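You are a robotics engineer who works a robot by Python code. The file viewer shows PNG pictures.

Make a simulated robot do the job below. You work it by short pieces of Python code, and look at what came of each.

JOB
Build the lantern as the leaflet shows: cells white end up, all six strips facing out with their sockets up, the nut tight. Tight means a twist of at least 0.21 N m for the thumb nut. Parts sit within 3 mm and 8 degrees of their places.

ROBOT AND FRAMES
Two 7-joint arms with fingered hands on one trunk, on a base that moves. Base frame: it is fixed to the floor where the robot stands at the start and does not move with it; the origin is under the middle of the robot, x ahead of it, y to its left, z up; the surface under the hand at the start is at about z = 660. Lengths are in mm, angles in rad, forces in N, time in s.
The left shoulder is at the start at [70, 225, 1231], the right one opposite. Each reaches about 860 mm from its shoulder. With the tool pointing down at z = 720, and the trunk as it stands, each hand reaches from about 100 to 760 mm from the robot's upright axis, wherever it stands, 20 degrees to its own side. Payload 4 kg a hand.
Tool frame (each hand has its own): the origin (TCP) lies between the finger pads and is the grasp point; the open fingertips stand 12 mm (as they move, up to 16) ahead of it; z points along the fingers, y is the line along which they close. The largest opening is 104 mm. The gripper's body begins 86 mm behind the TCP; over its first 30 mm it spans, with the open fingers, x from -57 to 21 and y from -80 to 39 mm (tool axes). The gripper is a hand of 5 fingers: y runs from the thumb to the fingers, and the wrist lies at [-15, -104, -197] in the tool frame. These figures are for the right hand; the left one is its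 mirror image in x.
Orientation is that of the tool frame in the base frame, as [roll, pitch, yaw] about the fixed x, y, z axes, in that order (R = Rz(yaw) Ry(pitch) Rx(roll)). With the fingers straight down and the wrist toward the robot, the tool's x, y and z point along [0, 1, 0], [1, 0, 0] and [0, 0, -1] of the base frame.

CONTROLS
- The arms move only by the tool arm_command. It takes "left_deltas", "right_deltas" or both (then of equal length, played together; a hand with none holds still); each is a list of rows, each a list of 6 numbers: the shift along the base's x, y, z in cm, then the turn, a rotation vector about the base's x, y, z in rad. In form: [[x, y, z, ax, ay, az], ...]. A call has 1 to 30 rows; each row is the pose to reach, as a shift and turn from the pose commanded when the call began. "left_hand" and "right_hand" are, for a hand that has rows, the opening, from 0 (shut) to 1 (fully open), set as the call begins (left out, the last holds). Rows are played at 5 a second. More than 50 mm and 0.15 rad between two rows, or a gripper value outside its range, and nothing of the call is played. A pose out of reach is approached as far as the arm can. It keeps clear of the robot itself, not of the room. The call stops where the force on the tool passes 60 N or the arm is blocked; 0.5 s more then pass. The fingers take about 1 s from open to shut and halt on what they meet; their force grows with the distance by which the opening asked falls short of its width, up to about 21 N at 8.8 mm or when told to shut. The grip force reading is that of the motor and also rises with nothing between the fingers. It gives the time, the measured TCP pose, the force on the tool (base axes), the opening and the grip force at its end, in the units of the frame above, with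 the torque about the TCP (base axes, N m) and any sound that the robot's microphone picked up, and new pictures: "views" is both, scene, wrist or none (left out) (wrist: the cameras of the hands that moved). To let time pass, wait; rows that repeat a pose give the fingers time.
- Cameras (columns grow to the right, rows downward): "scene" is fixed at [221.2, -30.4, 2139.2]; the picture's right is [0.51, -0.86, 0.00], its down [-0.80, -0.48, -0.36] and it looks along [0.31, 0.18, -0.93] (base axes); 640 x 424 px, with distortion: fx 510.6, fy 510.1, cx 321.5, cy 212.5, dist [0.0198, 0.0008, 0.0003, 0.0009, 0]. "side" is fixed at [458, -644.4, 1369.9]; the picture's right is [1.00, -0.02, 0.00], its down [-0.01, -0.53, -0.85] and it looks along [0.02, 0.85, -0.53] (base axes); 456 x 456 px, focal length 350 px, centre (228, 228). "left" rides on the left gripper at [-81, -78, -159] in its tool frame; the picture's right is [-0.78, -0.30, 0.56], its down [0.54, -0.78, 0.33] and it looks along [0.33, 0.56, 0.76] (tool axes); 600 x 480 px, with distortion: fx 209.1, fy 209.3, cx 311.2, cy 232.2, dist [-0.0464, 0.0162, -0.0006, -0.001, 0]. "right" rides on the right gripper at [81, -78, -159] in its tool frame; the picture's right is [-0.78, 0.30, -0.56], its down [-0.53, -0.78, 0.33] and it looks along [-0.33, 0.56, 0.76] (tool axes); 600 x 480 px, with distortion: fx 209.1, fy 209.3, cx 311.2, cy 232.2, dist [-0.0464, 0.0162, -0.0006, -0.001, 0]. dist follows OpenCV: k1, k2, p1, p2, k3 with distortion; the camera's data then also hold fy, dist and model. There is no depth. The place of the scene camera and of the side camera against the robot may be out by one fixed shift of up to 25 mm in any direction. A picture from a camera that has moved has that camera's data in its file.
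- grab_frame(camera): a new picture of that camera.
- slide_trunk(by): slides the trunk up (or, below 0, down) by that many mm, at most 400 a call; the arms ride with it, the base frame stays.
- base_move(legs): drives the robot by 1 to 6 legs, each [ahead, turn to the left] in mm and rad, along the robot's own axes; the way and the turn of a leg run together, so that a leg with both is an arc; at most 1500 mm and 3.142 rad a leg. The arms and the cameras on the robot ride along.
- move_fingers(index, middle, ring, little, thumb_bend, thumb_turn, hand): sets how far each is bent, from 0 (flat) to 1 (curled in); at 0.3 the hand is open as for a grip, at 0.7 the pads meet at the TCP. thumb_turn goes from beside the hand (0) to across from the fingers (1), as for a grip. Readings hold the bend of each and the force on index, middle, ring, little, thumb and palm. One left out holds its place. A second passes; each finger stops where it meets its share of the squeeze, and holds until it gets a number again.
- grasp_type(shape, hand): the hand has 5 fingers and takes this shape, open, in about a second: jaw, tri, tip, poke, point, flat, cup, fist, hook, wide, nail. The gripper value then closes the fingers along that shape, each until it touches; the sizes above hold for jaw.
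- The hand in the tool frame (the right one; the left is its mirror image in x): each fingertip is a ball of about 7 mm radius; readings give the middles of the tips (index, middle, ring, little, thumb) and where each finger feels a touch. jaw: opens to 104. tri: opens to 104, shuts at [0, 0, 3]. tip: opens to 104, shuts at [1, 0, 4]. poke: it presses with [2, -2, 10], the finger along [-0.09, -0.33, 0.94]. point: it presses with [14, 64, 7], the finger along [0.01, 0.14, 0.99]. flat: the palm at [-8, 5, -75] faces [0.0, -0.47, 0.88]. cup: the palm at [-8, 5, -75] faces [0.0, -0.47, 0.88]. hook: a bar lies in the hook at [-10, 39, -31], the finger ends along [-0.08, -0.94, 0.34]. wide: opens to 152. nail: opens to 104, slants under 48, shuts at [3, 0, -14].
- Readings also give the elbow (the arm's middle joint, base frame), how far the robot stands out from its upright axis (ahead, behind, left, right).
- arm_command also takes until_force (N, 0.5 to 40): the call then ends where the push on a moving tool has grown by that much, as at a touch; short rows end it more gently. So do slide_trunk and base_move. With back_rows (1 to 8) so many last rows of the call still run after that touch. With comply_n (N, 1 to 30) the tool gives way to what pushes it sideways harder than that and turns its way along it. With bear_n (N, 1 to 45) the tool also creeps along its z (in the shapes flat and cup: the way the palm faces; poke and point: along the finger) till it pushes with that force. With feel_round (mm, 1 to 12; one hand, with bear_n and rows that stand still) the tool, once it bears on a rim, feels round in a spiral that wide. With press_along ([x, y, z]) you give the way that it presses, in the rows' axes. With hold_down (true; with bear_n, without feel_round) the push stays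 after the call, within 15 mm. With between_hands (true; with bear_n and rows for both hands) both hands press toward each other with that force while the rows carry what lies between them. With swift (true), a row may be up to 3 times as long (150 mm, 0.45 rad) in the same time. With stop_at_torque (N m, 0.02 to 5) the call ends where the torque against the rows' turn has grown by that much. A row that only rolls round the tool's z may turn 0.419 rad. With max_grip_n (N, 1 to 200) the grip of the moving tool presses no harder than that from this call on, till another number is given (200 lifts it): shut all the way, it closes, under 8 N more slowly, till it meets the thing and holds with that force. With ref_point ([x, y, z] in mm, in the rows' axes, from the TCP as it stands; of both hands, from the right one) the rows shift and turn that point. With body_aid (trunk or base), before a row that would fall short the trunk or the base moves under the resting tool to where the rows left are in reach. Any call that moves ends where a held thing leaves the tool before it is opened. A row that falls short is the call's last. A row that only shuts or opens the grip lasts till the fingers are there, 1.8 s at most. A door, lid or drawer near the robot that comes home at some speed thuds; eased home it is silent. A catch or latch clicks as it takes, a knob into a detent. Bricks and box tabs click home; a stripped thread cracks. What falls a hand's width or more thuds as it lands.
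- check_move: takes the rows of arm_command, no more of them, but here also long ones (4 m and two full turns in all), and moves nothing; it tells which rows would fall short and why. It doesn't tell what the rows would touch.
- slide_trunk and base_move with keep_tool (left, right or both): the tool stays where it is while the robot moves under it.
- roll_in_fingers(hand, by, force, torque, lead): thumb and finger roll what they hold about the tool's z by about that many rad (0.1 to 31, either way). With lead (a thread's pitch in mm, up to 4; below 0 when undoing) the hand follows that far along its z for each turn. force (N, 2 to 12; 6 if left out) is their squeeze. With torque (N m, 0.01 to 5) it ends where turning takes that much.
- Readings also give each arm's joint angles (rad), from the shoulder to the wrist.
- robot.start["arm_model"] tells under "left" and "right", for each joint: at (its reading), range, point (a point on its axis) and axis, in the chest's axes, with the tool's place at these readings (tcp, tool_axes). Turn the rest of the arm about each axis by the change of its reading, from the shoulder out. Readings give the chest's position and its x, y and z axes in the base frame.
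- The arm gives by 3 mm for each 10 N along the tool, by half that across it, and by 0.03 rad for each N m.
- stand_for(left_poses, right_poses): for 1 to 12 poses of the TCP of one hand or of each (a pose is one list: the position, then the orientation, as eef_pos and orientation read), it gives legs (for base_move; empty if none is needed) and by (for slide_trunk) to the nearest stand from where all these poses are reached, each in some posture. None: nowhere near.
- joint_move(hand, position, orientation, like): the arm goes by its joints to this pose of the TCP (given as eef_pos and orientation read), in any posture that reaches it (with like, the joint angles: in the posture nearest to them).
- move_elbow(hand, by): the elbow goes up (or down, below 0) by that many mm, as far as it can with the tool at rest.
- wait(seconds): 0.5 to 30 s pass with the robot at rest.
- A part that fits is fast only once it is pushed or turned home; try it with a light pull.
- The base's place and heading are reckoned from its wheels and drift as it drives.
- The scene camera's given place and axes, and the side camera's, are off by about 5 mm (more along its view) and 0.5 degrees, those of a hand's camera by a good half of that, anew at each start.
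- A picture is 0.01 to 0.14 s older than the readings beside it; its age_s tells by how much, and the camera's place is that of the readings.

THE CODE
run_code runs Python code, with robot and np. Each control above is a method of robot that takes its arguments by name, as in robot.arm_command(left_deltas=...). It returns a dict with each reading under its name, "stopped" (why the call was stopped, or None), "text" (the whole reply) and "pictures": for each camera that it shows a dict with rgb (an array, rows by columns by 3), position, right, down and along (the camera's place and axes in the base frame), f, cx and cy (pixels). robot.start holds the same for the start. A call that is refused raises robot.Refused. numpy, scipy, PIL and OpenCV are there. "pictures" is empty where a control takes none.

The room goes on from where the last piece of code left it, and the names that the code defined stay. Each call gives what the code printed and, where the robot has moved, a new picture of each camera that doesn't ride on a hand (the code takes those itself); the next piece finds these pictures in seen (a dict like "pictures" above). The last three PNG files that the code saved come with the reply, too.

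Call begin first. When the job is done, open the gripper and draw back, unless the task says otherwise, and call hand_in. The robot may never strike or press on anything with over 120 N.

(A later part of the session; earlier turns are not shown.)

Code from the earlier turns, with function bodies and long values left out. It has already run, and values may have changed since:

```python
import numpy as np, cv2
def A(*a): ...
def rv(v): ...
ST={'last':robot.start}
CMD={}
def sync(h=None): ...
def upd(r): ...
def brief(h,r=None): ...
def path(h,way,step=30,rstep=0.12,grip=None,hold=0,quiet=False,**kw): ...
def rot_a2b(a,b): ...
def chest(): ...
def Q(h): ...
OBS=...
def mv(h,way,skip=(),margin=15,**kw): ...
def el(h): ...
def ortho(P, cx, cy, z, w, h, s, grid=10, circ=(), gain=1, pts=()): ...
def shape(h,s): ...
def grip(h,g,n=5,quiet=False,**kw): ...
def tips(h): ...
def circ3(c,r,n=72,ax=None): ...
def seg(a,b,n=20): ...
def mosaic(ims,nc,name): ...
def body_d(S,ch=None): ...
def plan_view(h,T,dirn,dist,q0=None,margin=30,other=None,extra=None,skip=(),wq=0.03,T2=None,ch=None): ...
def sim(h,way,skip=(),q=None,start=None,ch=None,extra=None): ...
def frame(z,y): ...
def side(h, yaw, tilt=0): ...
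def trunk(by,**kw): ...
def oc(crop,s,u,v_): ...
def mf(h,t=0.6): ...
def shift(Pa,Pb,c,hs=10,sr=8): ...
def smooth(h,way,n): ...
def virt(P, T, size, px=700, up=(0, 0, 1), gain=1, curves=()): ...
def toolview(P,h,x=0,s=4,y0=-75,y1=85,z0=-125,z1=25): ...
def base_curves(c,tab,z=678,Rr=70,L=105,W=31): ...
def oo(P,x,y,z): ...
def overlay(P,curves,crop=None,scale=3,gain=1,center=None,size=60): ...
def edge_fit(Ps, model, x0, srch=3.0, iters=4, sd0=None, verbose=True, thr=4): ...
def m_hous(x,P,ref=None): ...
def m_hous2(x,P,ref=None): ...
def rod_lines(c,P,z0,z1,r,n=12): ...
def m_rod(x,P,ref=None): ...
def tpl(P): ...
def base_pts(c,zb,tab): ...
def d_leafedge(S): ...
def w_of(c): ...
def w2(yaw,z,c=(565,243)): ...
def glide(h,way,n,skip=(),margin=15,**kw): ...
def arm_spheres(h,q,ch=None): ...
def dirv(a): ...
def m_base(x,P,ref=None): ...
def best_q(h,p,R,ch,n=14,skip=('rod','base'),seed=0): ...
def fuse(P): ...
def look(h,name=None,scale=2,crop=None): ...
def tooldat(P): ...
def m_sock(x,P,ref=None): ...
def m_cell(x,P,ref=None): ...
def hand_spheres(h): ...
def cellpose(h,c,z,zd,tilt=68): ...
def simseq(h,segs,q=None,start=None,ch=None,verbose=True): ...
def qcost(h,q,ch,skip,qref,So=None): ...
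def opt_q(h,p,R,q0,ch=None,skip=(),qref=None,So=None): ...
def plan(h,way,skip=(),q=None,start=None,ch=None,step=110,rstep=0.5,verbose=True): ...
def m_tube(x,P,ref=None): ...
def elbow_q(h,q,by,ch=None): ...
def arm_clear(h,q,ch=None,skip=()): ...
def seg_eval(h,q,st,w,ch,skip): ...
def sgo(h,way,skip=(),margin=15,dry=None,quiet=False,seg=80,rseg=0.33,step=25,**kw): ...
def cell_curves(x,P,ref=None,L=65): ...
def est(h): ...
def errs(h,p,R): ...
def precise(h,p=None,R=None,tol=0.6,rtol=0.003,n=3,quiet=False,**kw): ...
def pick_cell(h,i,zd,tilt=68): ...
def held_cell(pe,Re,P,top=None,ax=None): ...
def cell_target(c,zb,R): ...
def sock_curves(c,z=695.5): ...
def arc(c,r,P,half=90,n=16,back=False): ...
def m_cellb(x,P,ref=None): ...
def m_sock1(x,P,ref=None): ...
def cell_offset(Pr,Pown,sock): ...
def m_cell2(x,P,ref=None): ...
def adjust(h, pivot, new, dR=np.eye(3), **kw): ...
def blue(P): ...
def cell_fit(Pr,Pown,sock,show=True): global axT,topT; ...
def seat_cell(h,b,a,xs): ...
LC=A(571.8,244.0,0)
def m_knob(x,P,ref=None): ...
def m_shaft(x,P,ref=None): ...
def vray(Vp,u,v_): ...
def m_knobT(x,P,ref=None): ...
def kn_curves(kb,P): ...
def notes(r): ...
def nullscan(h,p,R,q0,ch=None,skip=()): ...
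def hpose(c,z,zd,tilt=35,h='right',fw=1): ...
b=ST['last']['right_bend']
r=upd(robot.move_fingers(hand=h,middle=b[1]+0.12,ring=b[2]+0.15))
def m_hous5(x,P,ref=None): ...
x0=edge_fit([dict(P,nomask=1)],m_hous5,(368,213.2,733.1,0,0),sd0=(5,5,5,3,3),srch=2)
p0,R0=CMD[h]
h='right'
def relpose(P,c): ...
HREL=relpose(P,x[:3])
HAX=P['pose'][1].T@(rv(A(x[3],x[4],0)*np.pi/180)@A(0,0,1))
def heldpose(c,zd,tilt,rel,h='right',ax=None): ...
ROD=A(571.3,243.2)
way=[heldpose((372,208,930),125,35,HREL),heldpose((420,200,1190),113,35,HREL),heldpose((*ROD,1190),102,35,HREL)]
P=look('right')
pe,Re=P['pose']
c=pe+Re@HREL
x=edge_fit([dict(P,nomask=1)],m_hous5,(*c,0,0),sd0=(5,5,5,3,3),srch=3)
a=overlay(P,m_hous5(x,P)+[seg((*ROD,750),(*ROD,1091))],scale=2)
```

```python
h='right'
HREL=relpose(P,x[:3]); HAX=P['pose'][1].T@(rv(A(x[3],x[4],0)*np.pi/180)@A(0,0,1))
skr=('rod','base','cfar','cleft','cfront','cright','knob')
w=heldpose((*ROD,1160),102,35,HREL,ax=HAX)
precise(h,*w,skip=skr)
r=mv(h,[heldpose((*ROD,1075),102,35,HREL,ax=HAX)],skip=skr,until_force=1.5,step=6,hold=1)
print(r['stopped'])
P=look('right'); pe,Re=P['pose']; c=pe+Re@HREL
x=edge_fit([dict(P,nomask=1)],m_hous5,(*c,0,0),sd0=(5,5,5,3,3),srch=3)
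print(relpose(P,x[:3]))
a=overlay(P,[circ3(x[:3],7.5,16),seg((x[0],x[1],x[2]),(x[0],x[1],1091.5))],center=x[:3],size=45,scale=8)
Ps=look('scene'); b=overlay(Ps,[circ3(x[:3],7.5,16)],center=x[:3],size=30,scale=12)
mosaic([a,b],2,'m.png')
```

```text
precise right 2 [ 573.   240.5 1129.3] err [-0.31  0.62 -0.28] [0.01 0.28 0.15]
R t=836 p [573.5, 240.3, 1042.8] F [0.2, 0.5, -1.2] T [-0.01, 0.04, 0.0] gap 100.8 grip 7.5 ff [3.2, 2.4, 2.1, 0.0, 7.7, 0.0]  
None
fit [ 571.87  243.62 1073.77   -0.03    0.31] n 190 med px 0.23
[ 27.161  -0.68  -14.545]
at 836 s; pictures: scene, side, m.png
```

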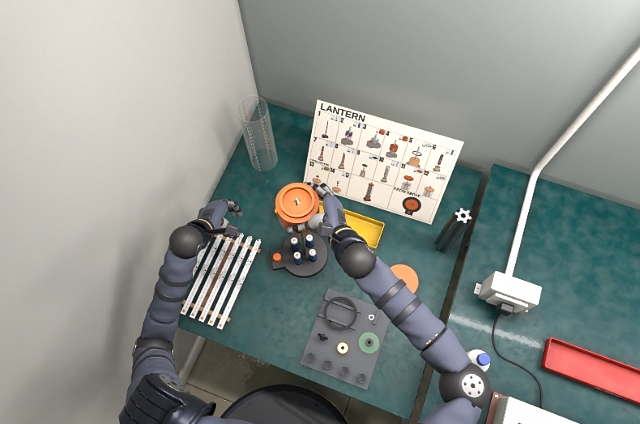

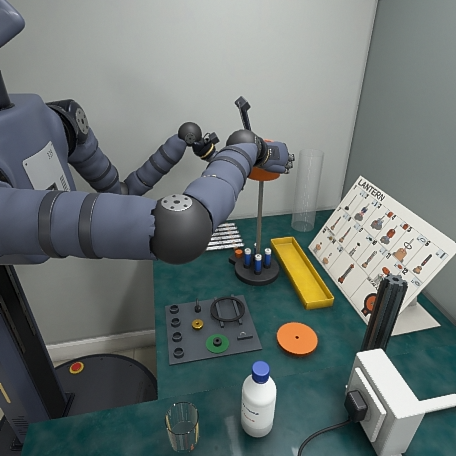

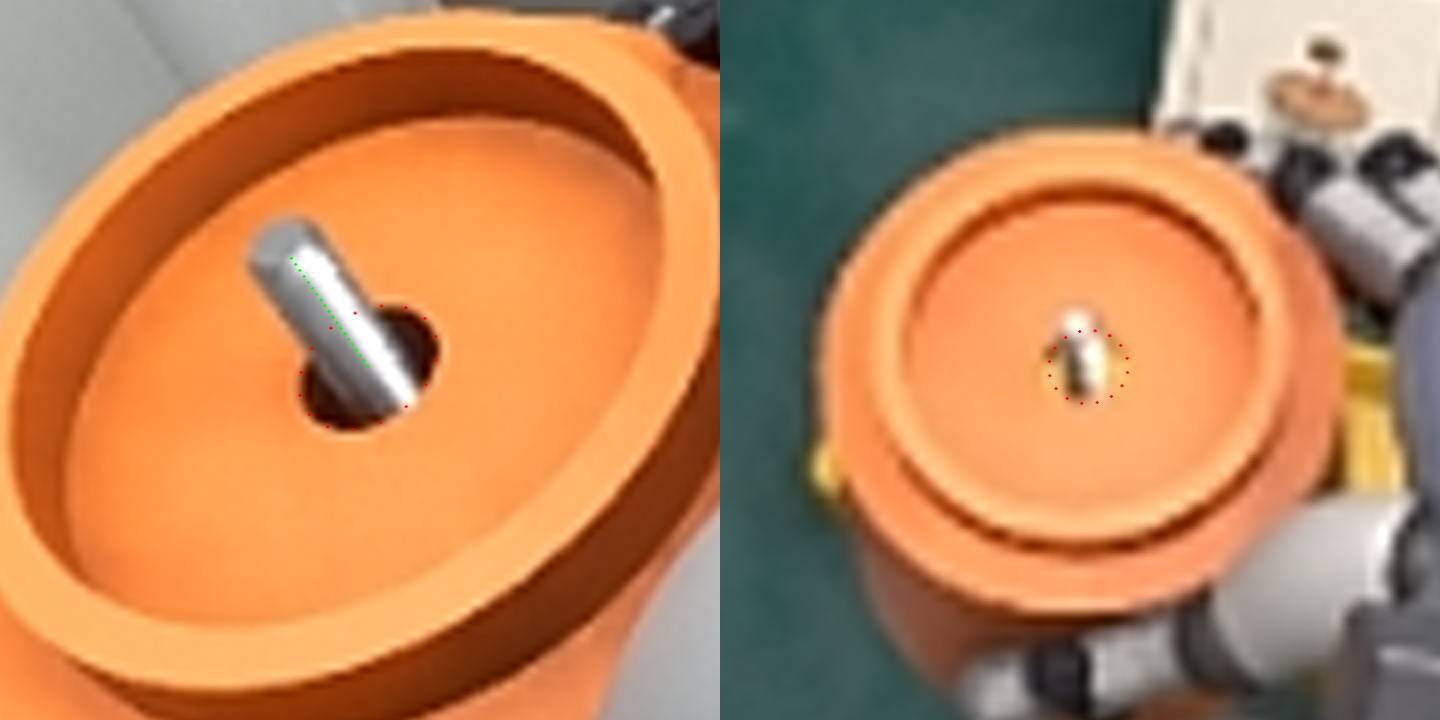

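```python
h='right'
r=mv(h,[heldpose((*ROD,1020),102,35,HREL,ax=HAX)],skip=skr,until_force=1.5,step=6)
print(r['stopped'])
if not r['stopped']:
    r=mv(h,[heldpose((*ROD,832),102,35,HREL,ax=HAX)],skip=skr,until_force=2,step=12,hold=1)
    print(r['stopped'])
el(h)
P=look('right'); pe,Re=P['pose']; c=pe+Re@HREL
x=edge_fit([dict(P,nomask=1)],m_hous5,(*c,0,0),sd0=(5,5,5,3,3),srch=3)
print(relpose(P,x[:3]))
a=overlay(P,[circ3(x[:3],7.5,16),seg((x[0],x[1],x[2]),(x[0],x[1],x[2]+80)),circ3((*LC,682.5),70),circ3((*LC,682.5),50)],center=x[:3]-A(0,0,20),size=150,scale=3)
mosaic([a],1,'m.png')
```

```text
R t=838 p [572.9, 241.7, 989.2] F [-0.2, 0.3, -0.9] T [-0.01, 0.0, -0.03] gap 100.5 grip 7.7 ff [3.2, 2.3, 2.1, 0.0, 7.5, 0.0]  
None
R t=846 p [572.7, 241.2, 823.1] F [0.3, -0.8, -0.4] T [0.03, 0.04, -0.02] gap 100.4 grip 7.8 ff [3.4, 2.4, 2.0, 0.0, 7.3, 0.1] STOP: stopped in row 15 (right hand): the force on the tool changed by as much as was asked; the commanded pose now lies on the row's line, as far along as the tool got 
stopped in row 15 (right hand): the force on the tool changed by as much as was asked; the commanded pose now lies on the row's line, as far along as the tool got
  q [ 1.117  0.031 -1.607  1.129 -2.382  0.248 -1.51 ] elbow [367.9, -215.5, 999.4] out [655.0, 270.0, 486.0, 308.0] chest z 1143.6 clear (np.float64(39.63873422587959), 'rod')
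fit [571.07 244.55 853.53  -0.41   0.5 ] n 176 med px 0.05
[ 27.204  -0.671 -14.155]
Traceback (most recent call last):
  File "code110", line 12, in <module>
    a=overlay(P,[circ3(x[:3],7.5,16),seg((x[0],x[1],x[2]),(x[0],x[1],x[2]+80)),circ3((*LC,682.5),70),circ3((*LC,682.5),50)],center=x[:3]-A(0,0,20),size=150,scale=3)
                                                                               ~~~~~^^^^^^^^^^^^^^^^
  File "code17", line 3, in circ3
    t=np.linspace(0,2*np.pi,n+1); return A(c)+r*np.c_[np.cos(t),np.sin(t),0*t]
                                         ~~~~^~~~~~~~~~~~~~~~~~~~~~~~~~~~~~~~~
ValueError: operands could not be broadcast together with shapes (4,) (73,3)
at 846 s; pictures: scene, side
```

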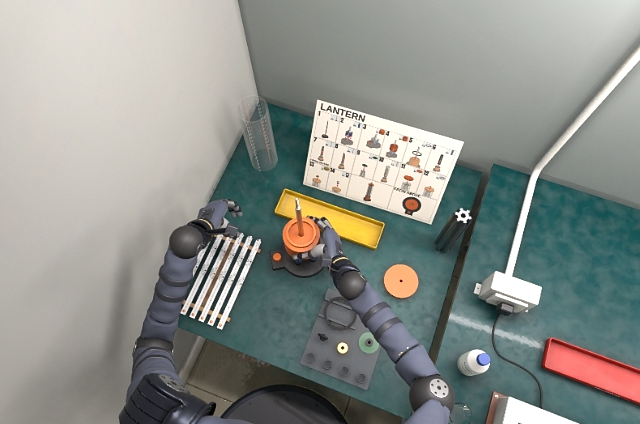

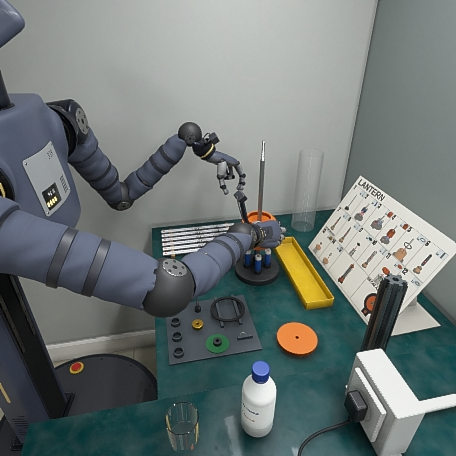

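```python
LC2=A(LC)[:2]
a=overlay(P,[circ3(x[:3],7.5,16),seg((x[0],x[1],x[2]),(x[0],x[1],x[2]+80))],center=x[:3],size=45,scale=8)
Pl=look('left')
b=virt(Pl,(*LC2,770),220,720,curves=m_hous5(x,Pl)[:1]+[circ3(x[:3]-A(0,0,73.7),50)])['rgb']
mosaic([a,b],2,'m.png')
```

```text
at 846 s; pictures: m.png
```

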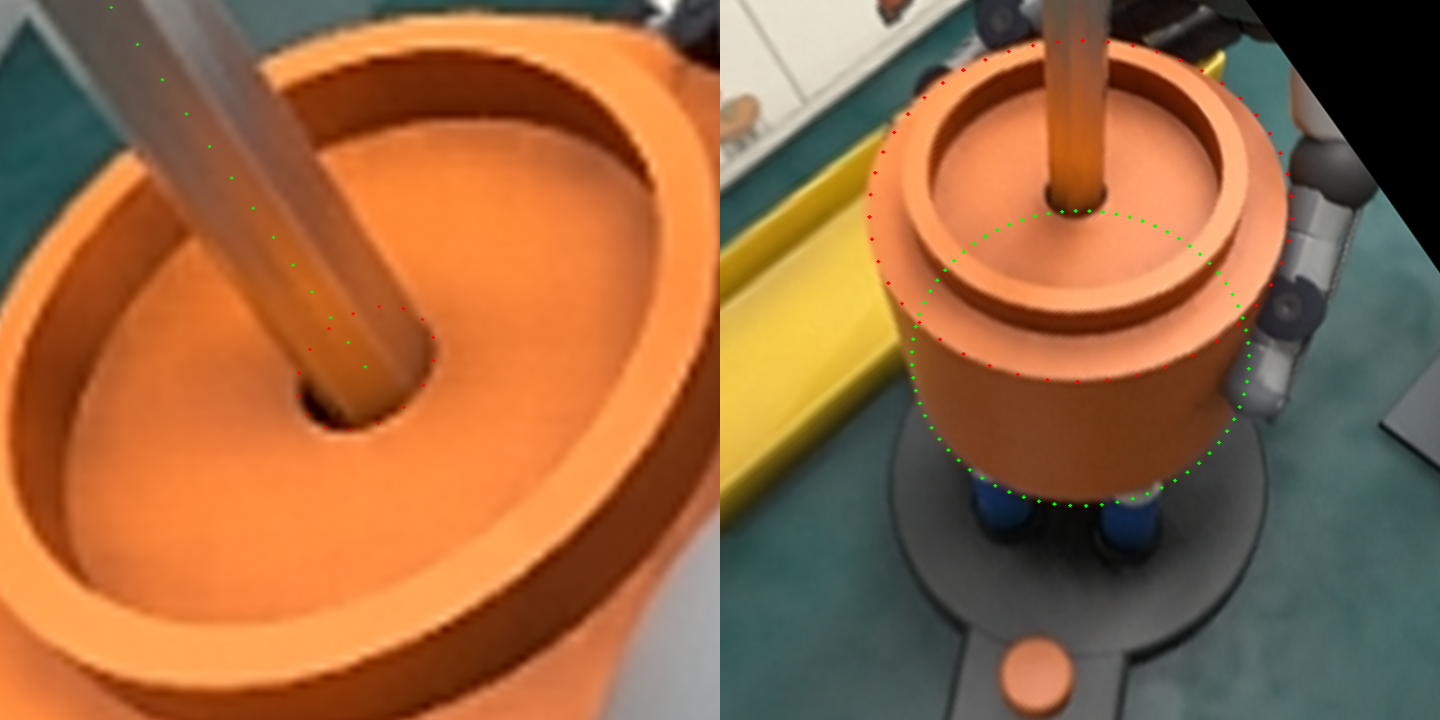

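```python
h='right'
ROD2=A(572.2,243.6)
r=mv(h,[heldpose((*ROD2,800),102,35,HREL,ax=HAX)],skip=skr,margin=5,until_force=3,step=8,hold=1)
print(r['stopped'])
Pl=look('left'); P=look('right'); pe,Re=P['pose']; c=pe+Re@HREL
x=edge_fit([dict(P,nomask=1)],m_hous5,(*c,0,0),sd0=(5,5,5,3,3),srch=3)
a=overlay(P,[circ3(x[:3],7.5,16)],center=x[:3],size=45,scale=8)
b=virt(Pl,(*LC2,740),220,720,curves=[circ3((*LC2,682.5),50)])['rgb']
mosaic([a,b],2,'m.png')
print(sim(h,[heldpose((*ROD2,755),102,35,HREL,ax=HAX)],skr)[:2])
```

```text
R t=848 p [573.5, 241.2, 770.1] F [-0.8, -1.0, -0.8] T [0.02, -0.03, 0.0] gap 100.4 grip 8.0 ff [3.0, 2.1, 1.8, 0.0, 8.1, 0.1]  
None
fit [571.48 244.72 799.91  -0.76  -0.12] n 180 med px 0.20
((9.9, 'tray2'), 0.0005)
at 848 s; pictures: scene, side, m.png
```

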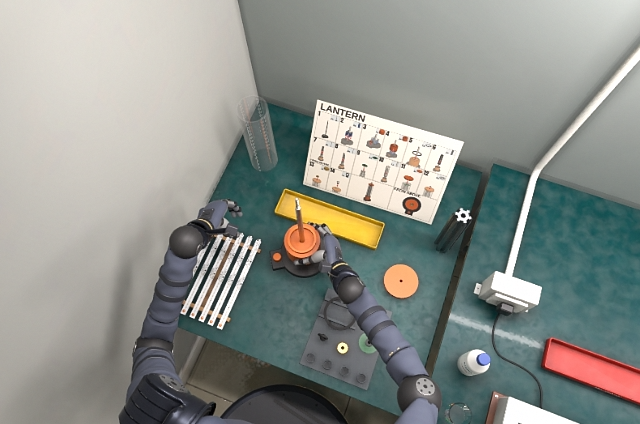

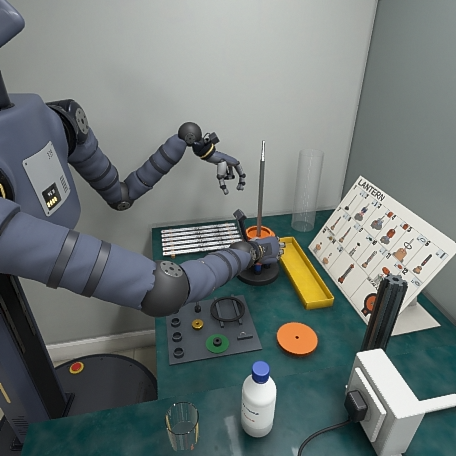

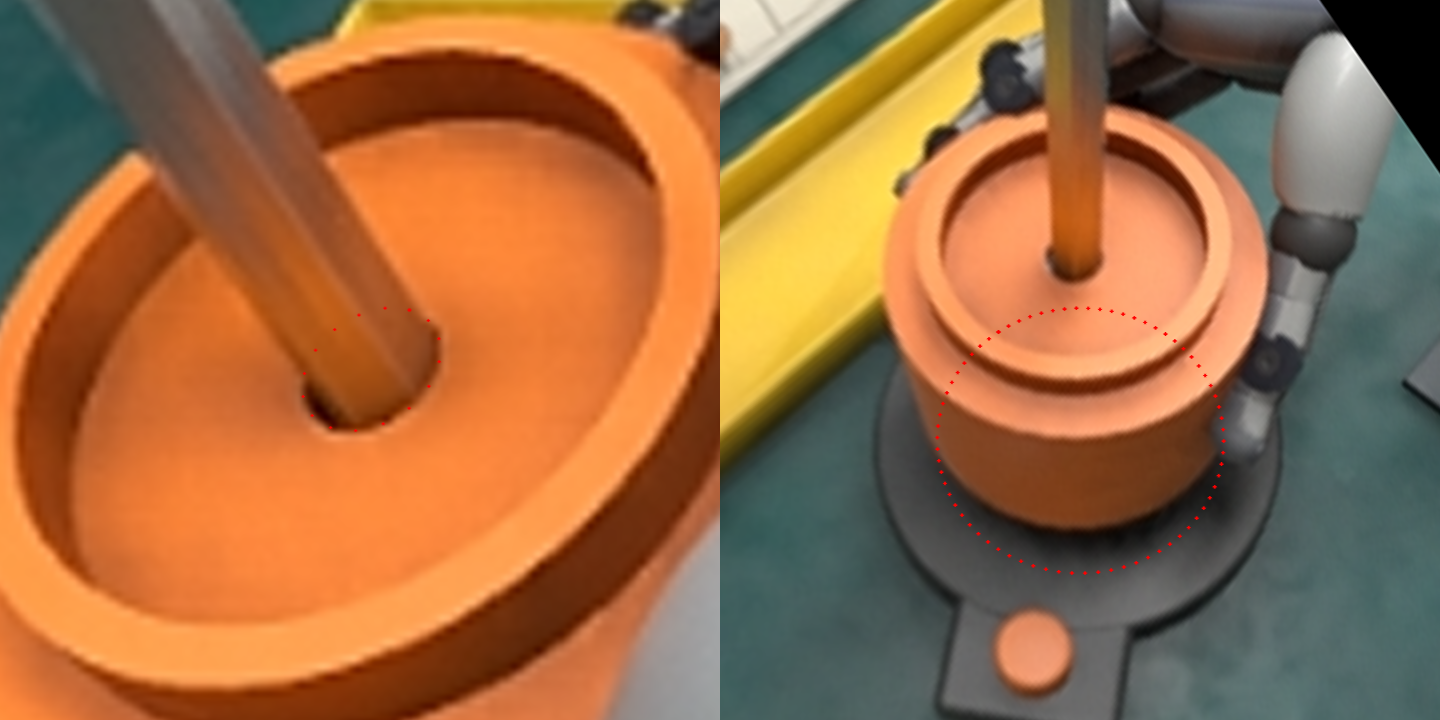

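```python
h='right'
ROD2=A(571.9,242.5)
r=mv(h,[heldpose((*ROD2,790),102,35,HREL,ax=HAX),heldpose((*ROD2,752),102,35,HREL,ax=HAX)],skip=skr,margin=5,until_force=3,step=4,hold=1)
print(r['stopped']); print(mf(h))
Pl=look('left'); P=look('right'); pe,Re=P['pose']; c=pe+Re@HREL
x=edge_fit([dict(P,nomask=1)],m_hous5,(*c,0,0),sd0=(5,5,5,3,3),srch=3)
a=overlay(P,[circ3(x[:3],7.5,16)],center=x[:3],size=45,scale=8)
b=virt(Pl,(*LC2,720),200,720,curves=[circ3((*LC2,682.5),50)])['rgb']
mosaic([a,b],2,'m.png')
```

```text
R t=852 p [572.3, 239.6, 723.7] F [-0.3, -0.5, 0.2] T [0.06, -0.04, 0.05] gap 100.4 grip 7.5 ff [3.4, 2.2, 1.8, 0.0, 7.2, 0.0] STOP: stopped in row 14 (right hand): the force on the tool changed by as much as was asked; the commanded pose now lies on the row's line, as far along as the tool got 
stopped in row 14 (right hand): the force on the tool changed by as much as was asked; the commanded pose now lies on the row's line, as far along as the tool got
[ 0.27 -0.26  1.11]
fit [571.19 243.19 754.74   0.    -0.06] n 179 med px 0.24
at 852 s; pictures: scene, side, m.png
```

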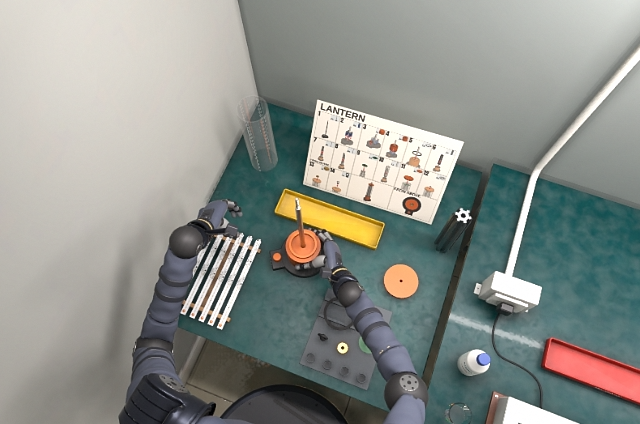

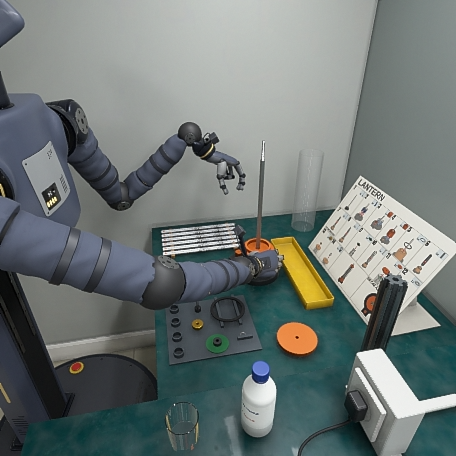

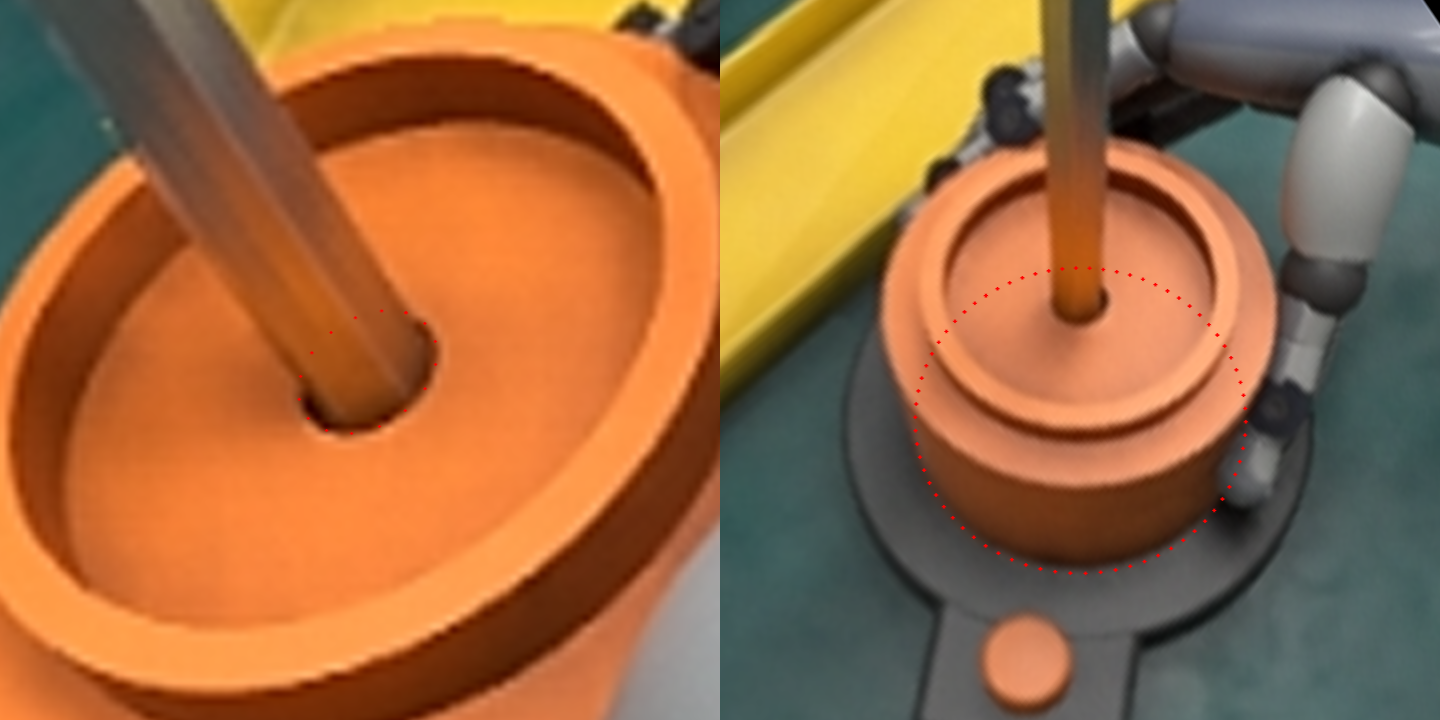

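```python
h='right'
grip(h,0.79,n=5)
sync(h); p0,R0=CMD[h]
r=mv(h,[(p0+A(0,0,12)-dirv(102)*4,R0),(p0+A(0,0,70)-dirv(102)*25,R0)],skip=skr,margin=3,step=12)
OBS['housing']=((571.6,243.6),50,766)
for k in ('cfar','cleft','cfront','cright'): OBS.pop(k,None)
sgo(h,[(p0+A(0,0,130)-dirv(102)*150,R0)])
Pl=look('left'); P=look('right')
x=edge_fit([dict(P,nomask=1),Pl],m_hous5,(571.5,243.5,755,0,0),sd0=(5,5,5,3,3),srch=3)
a=overlay(P,m_hous5(x,P)[:2],scale=2)
mosaic([a],1,'m.png')
```

```text
R t=855 p [572.3, 239.7, 723.4] F [0.2, 0.5, 0.1] T [0.04, -0.01, 0.01] gap 118.6 grip 0.1 ff [0.0, 0.0, 0.0, 0.0, 0.0, 0.1]  
R t=857 p [578.0, 216.5, 794.5] F [-0.4, 0.1, 0.7] T [-0.03, 0.03, -0.02] gap 118.6 grip 0.1 ff [0.0, 0.0, 0.0, 0.0, 0.1, 0.0]  
R t=859 p [603.2, 93.9, 852.9] F [0.3, 0.8, -0.4] T [0.0, 0.0, -0.01] gap 118.6 grip 0.1 ff [0.0, 0.0, 0.1, 0.0, 0.1, 0.1]  
  q [ 1.4    0.377 -1.929  1.372 -2.096  0.012 -1.529] elbow [376.5, -327.2, 1083.2] out [693.0, 270.0, 486.0, 406.0] chest z 1143.6 clear (np.float64(70.57169367178273), 'bottle')
fit [571.91 244.05 755.4    0.38  -0.32] n 389 med px 0.27
at 859 s; pictures: scene, side, m.png
```

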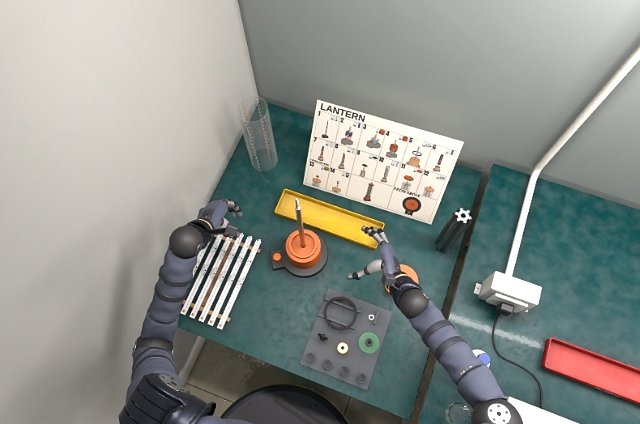

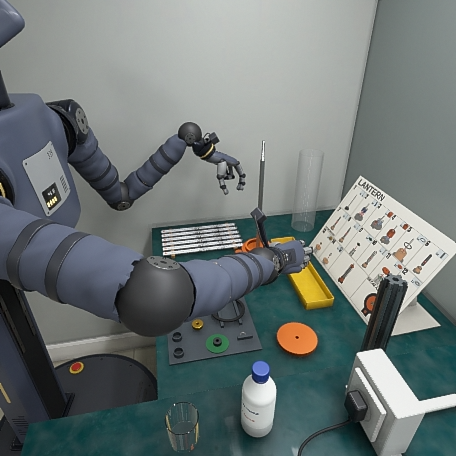

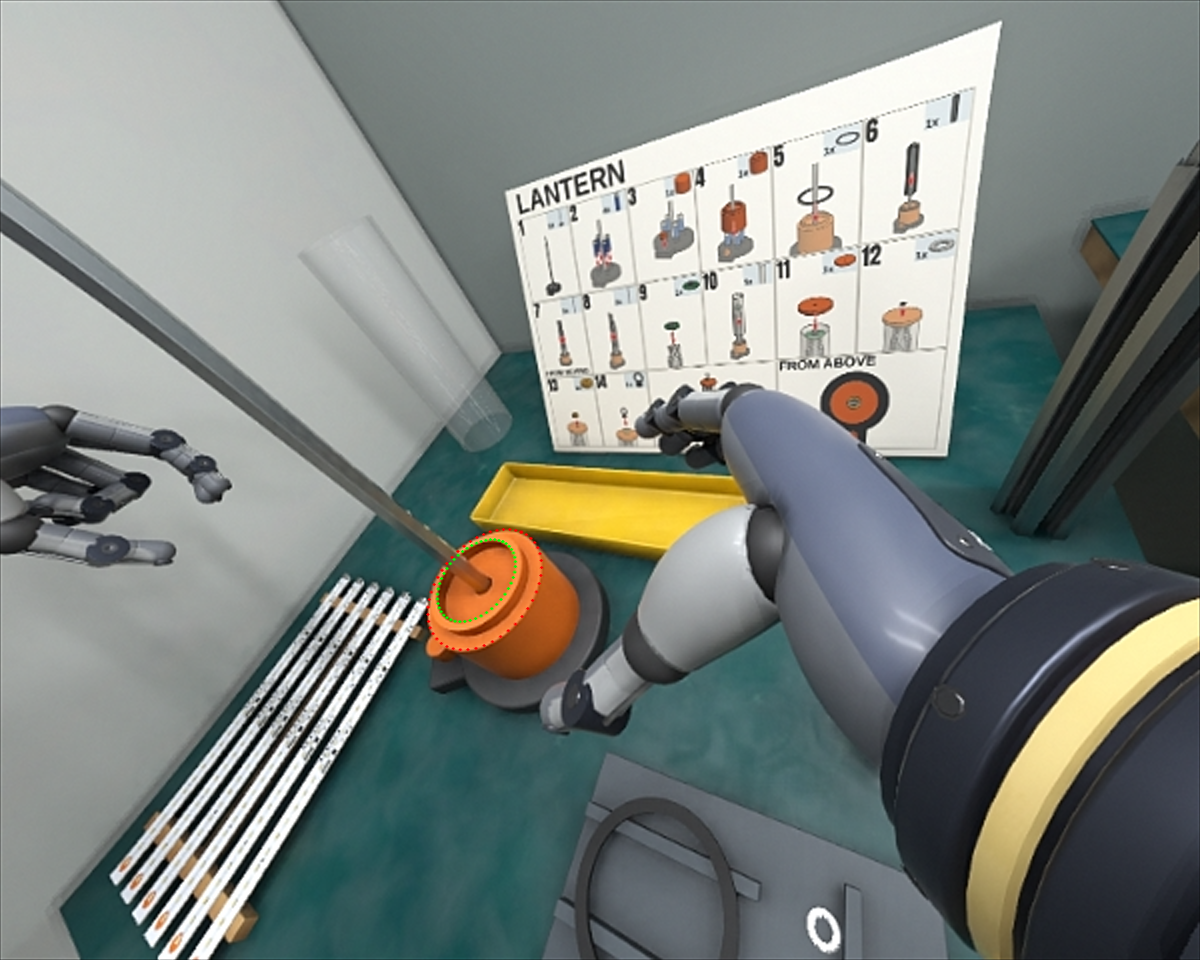

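```python
h='right'
GC=A(476,61)
w=(A(*GC,800)-dirv(100)*30,side(h,105,62))
sgo(h,[w],dry=(Q(h),CMD[h],None))
sgo(h,[w])
shape(h,'tip'); print(tips(h))
P1=look('right','right.png',2)
a=ortho(P1,476,61,676,160,160,6)
mosaic([a],1,'m.png')
```

```text
dry [481.  31. 800.] (66.7, 'bottle') 0.0 elbow moves [] [ 1.22  0.59 -1.73  1.92 -2.58  0.75 -1.51] elbow [ 338. -391. 1043.] arm/body 94 219
R t=861 p [482.0, 31.7, 799.8] F [-0.2, -0.1, -0.2] T [0.03, -0.03, -0.02] gap 118.6 grip 0.1 ff [0.0, 0.0, 0.1, 0.0, 0.1, 0.0]  
  q [ 1.237  0.581 -1.754  1.911 -2.597  0.731 -1.485] elbow [338.2, -390.8, 1047.6] out [570.0, 270.0, 486.0, 457.0] chest z 1144.6 clear (np.float64(91.81497228426839), 'eye')
[[ -0.1  58.4   1.4]
 [ -8.   -3.2 -44.1]
 [-25.3  -7.  -52.2]
 [-37.3  -9.  -55.5]
 [ -0.1 -60.    2.6]]
at 863 s; pictures: scene, side, right.png, m.png
```

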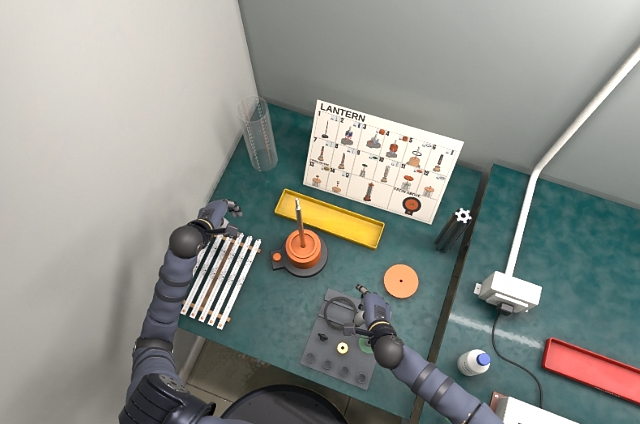

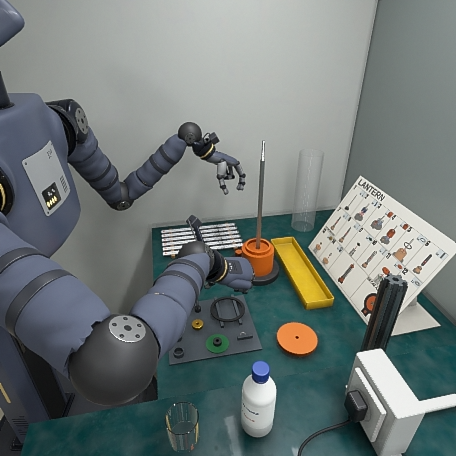

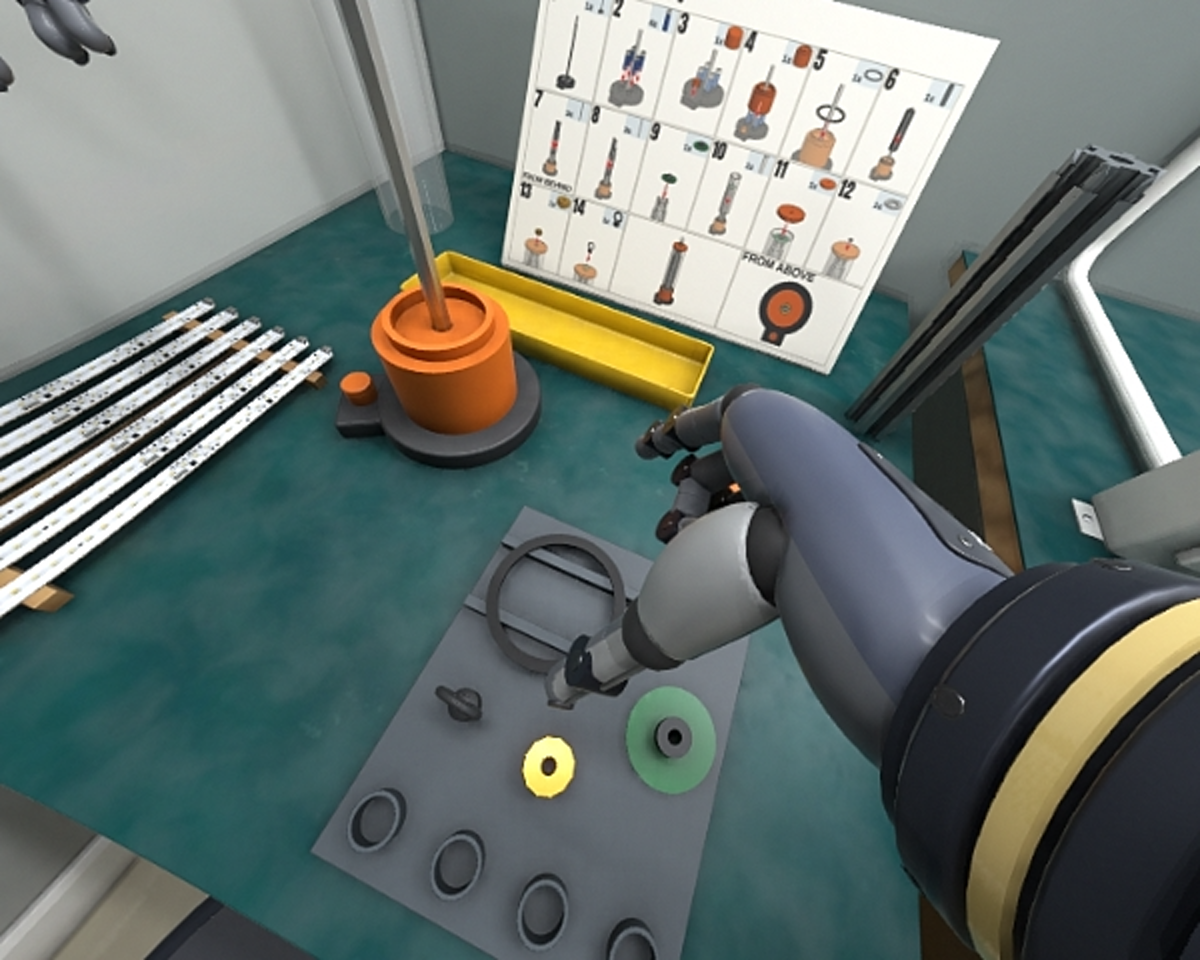

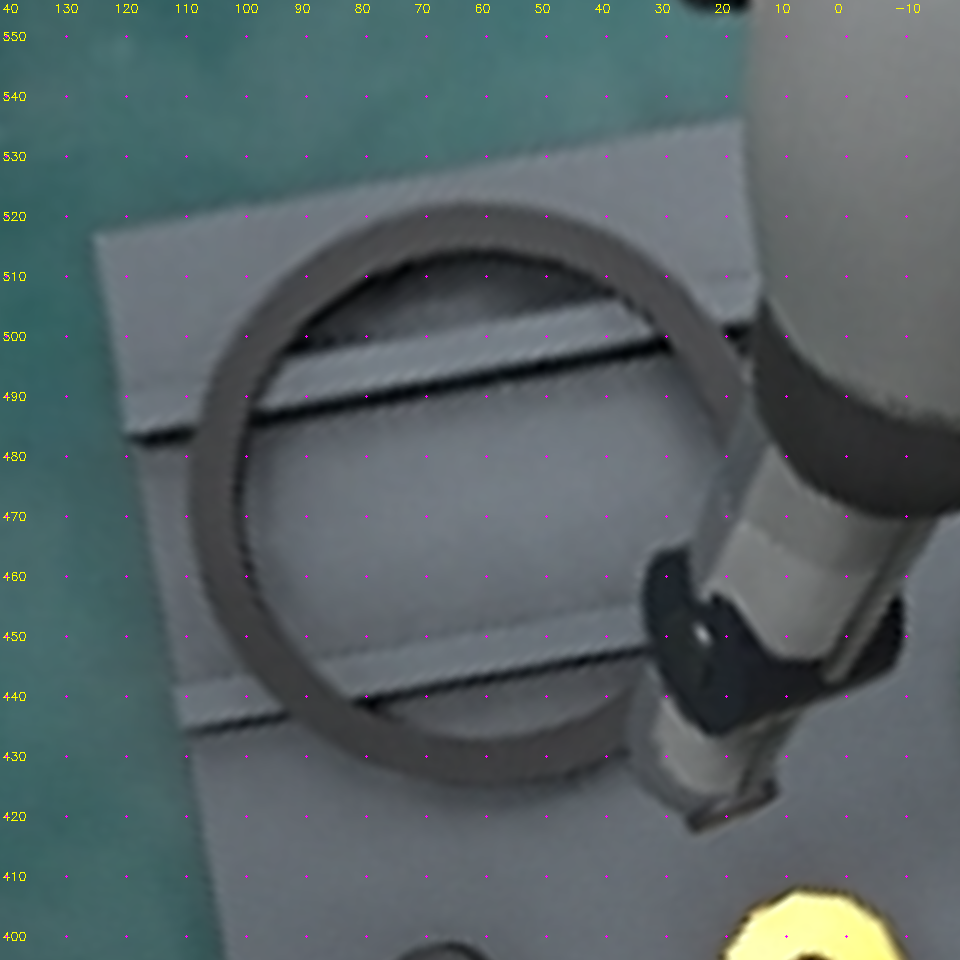

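```python
h='right'
Pprev=P
w=(A(*GC,735)-dirv(100)*85+dirv(10)*25,side(h,105,48))
sgo(h,[w],margin=12)
P2=look('right')
def m_ring(x,P,ref=None):
    cx,cy,z,ro,ri,t=x[:6]; r0=x if ref is None else ref
    a=np.degrees(np.arctan2(P['position'][1]-r0[1],P['position'][0]-r0[0]))
    def ar(r,zz,a0,a1,n): 
        tt=np.radians(np.linspace(a0,a1,n)); return np.c_[cx+r*np.cos(tt),cy+r*np.sin(tt),zz+0*tt]
    return [ar(ro,z,a+100,a+260,30),ar(ri,z,a-75,a+75,30),ar(ro,z-t,a-60,a+60,24),ar(ri,z,a+110,a+250,24)]
xg=edge_fit([dict(p,nomask=1) for p in (Pprev,P1,P2)],m_ring,(473.5,61.5,676,48,40.5,3),sd0=(5,5,5,2,2,2),srch=3)
ims=[virt(p,xg[:3],130,700,gain=1.6,curves=m_ring(xg,p))['rgb'] for p in (P1,P2)]
mosaic(ims,2,'m.png')
mosaic([virt(P2,xg[:3],(130,100),1300,gain=1.6)['rgb']],1,'m2.png')
```

```text
R t=868 p [515.7, -19.2, 734.5] F [0.6, 0.1, -0.3] T [0.02, 0.0, 0.02] gap 98.1 grip 0.0 ff [0.0, 0.1, 0.1, 0.0, 0.1, 0.1]  
  q [ 1.105  0.682 -1.794  1.62  -2.468  0.178 -1.648] elbow [306.7, -418.2, 1019.7] out [580.0, 270.0, 486.0, 492.0] chest z 1144.3 clear (np.float64(16.352278343372873), 'bottle')
fit [473.2   60.64 680.08  47.91  40.09   4.33] n 262 med px 0.23
at 869 s; pictures: scene, side, m.png, m2.png
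```

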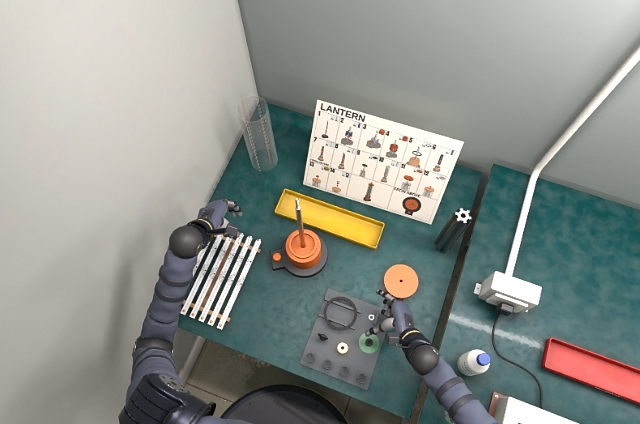

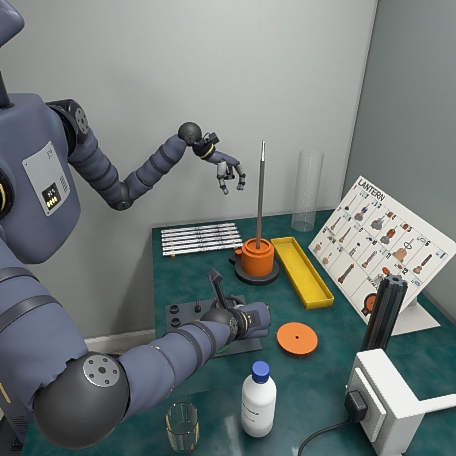

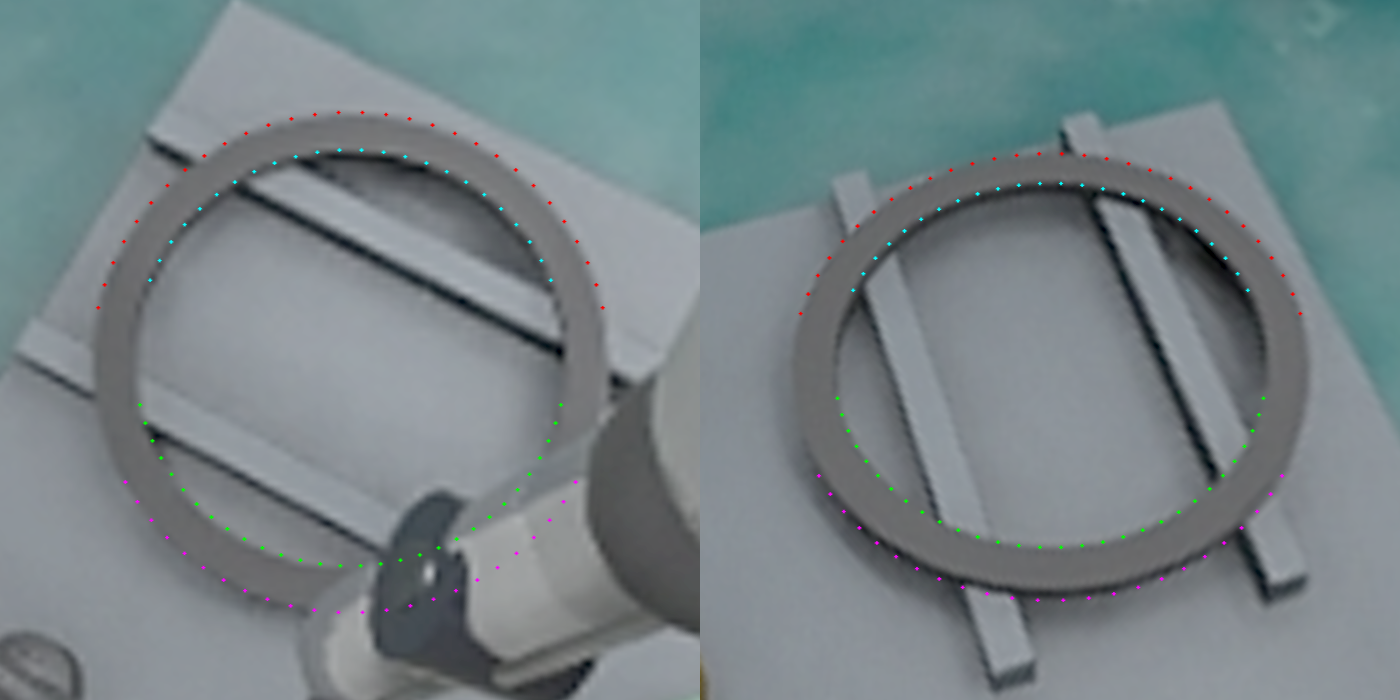

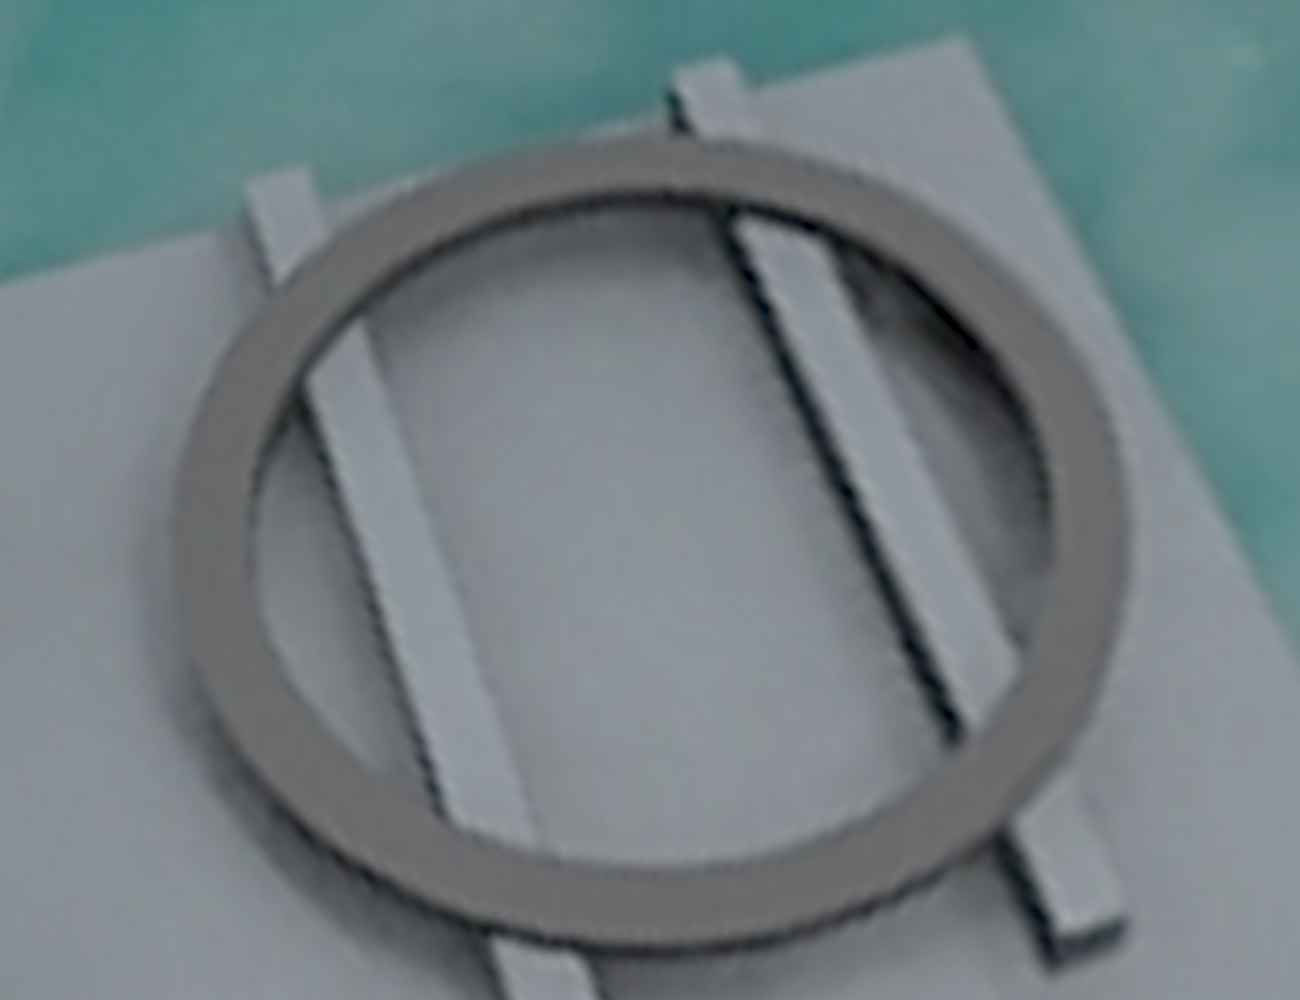

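```python
h='right'
grip(h,1.0,n=3); print(tips(h))
GC=xg[:2].copy(); GZ=678.3
Rg=side(h,112,64); GREL=A(0,-0.8,2.3)
def gp(c,R=None): 
    R=Rg if R is None else R
    return (A(c)-R@GREL,R)
sgo(h,[(A(500,10,760),side(h,108,56)),gp((*GC,GZ+45))],skip=('mat',),margin=10)
precise(h,*gp((*GC,GZ+20)),skip=('mat',),margin=4)
P=look('right')
def m_ring3(x,P,ref=None): return m_ring(np.r_[x[:3],47.9,40.1,4.0],P,None if ref is None else ref)
x=edge_fit([dict(P,nomask=1)],m_ring3,xg[:3],sd0=(5,5,1),srch=3)
pe,Re=P['pose']; T=tips(h)@Re.T+pe
mosaic([overlay(P,m_ring3(x,P)+[T[0],T[4]],center=x[:3],size=120,scale=4,gain=1.5)],1,'m.png'); print(T[[0,4]],T[[0,4]].mean(0))
```

```text
R t=872 p [515.5, -19.1, 734.5] F [0.4, -0.5, 0.6] T [0.02, 0.01, 0.01] gap 98.1 grip 0.1 ff [0.0, 0.0, 0.1, 0.1, 0.0, 0.1]  
[[ -0.1  58.4   1.4]
 [ -9.1  -4.4 -46.9]
 [-24.2  -7.1 -55.1]
 [-37.3  -8.9 -62.2]
 [  0.6 -60.6   1.6]]
R t=876 p [474.4, 60.9, 724.9] F [-0.6, -0.5, -0.3] T [-0.01, 0.0, -0.04] gap 98.1 grip 0.0 ff [0.1, 0.1, 0.0, 0.1, 0.0, 0.0]  
  q [ 1.103  0.457 -1.768  1.702 -2.628  0.607 -1.642] elbow [340.5, -350.7, 1002.7] out [545.0, 270.0, 486.0, 421.0] chest z 1144.2 clear (np.float64(18.113620359358016), 'eye')
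precise right 2 [474.3  60.  700.4] err [1.24 0.14 0.68] [0.22 0.15 0.12]
fit [473.67  60.32 680.81] n 76 med px 0.24
[[529.438  82.653 699.673]
 [418.93   38.501 699.934]] [474.184  60.577 699.804]
at 885 s; pictures: scene, side, m.png
```

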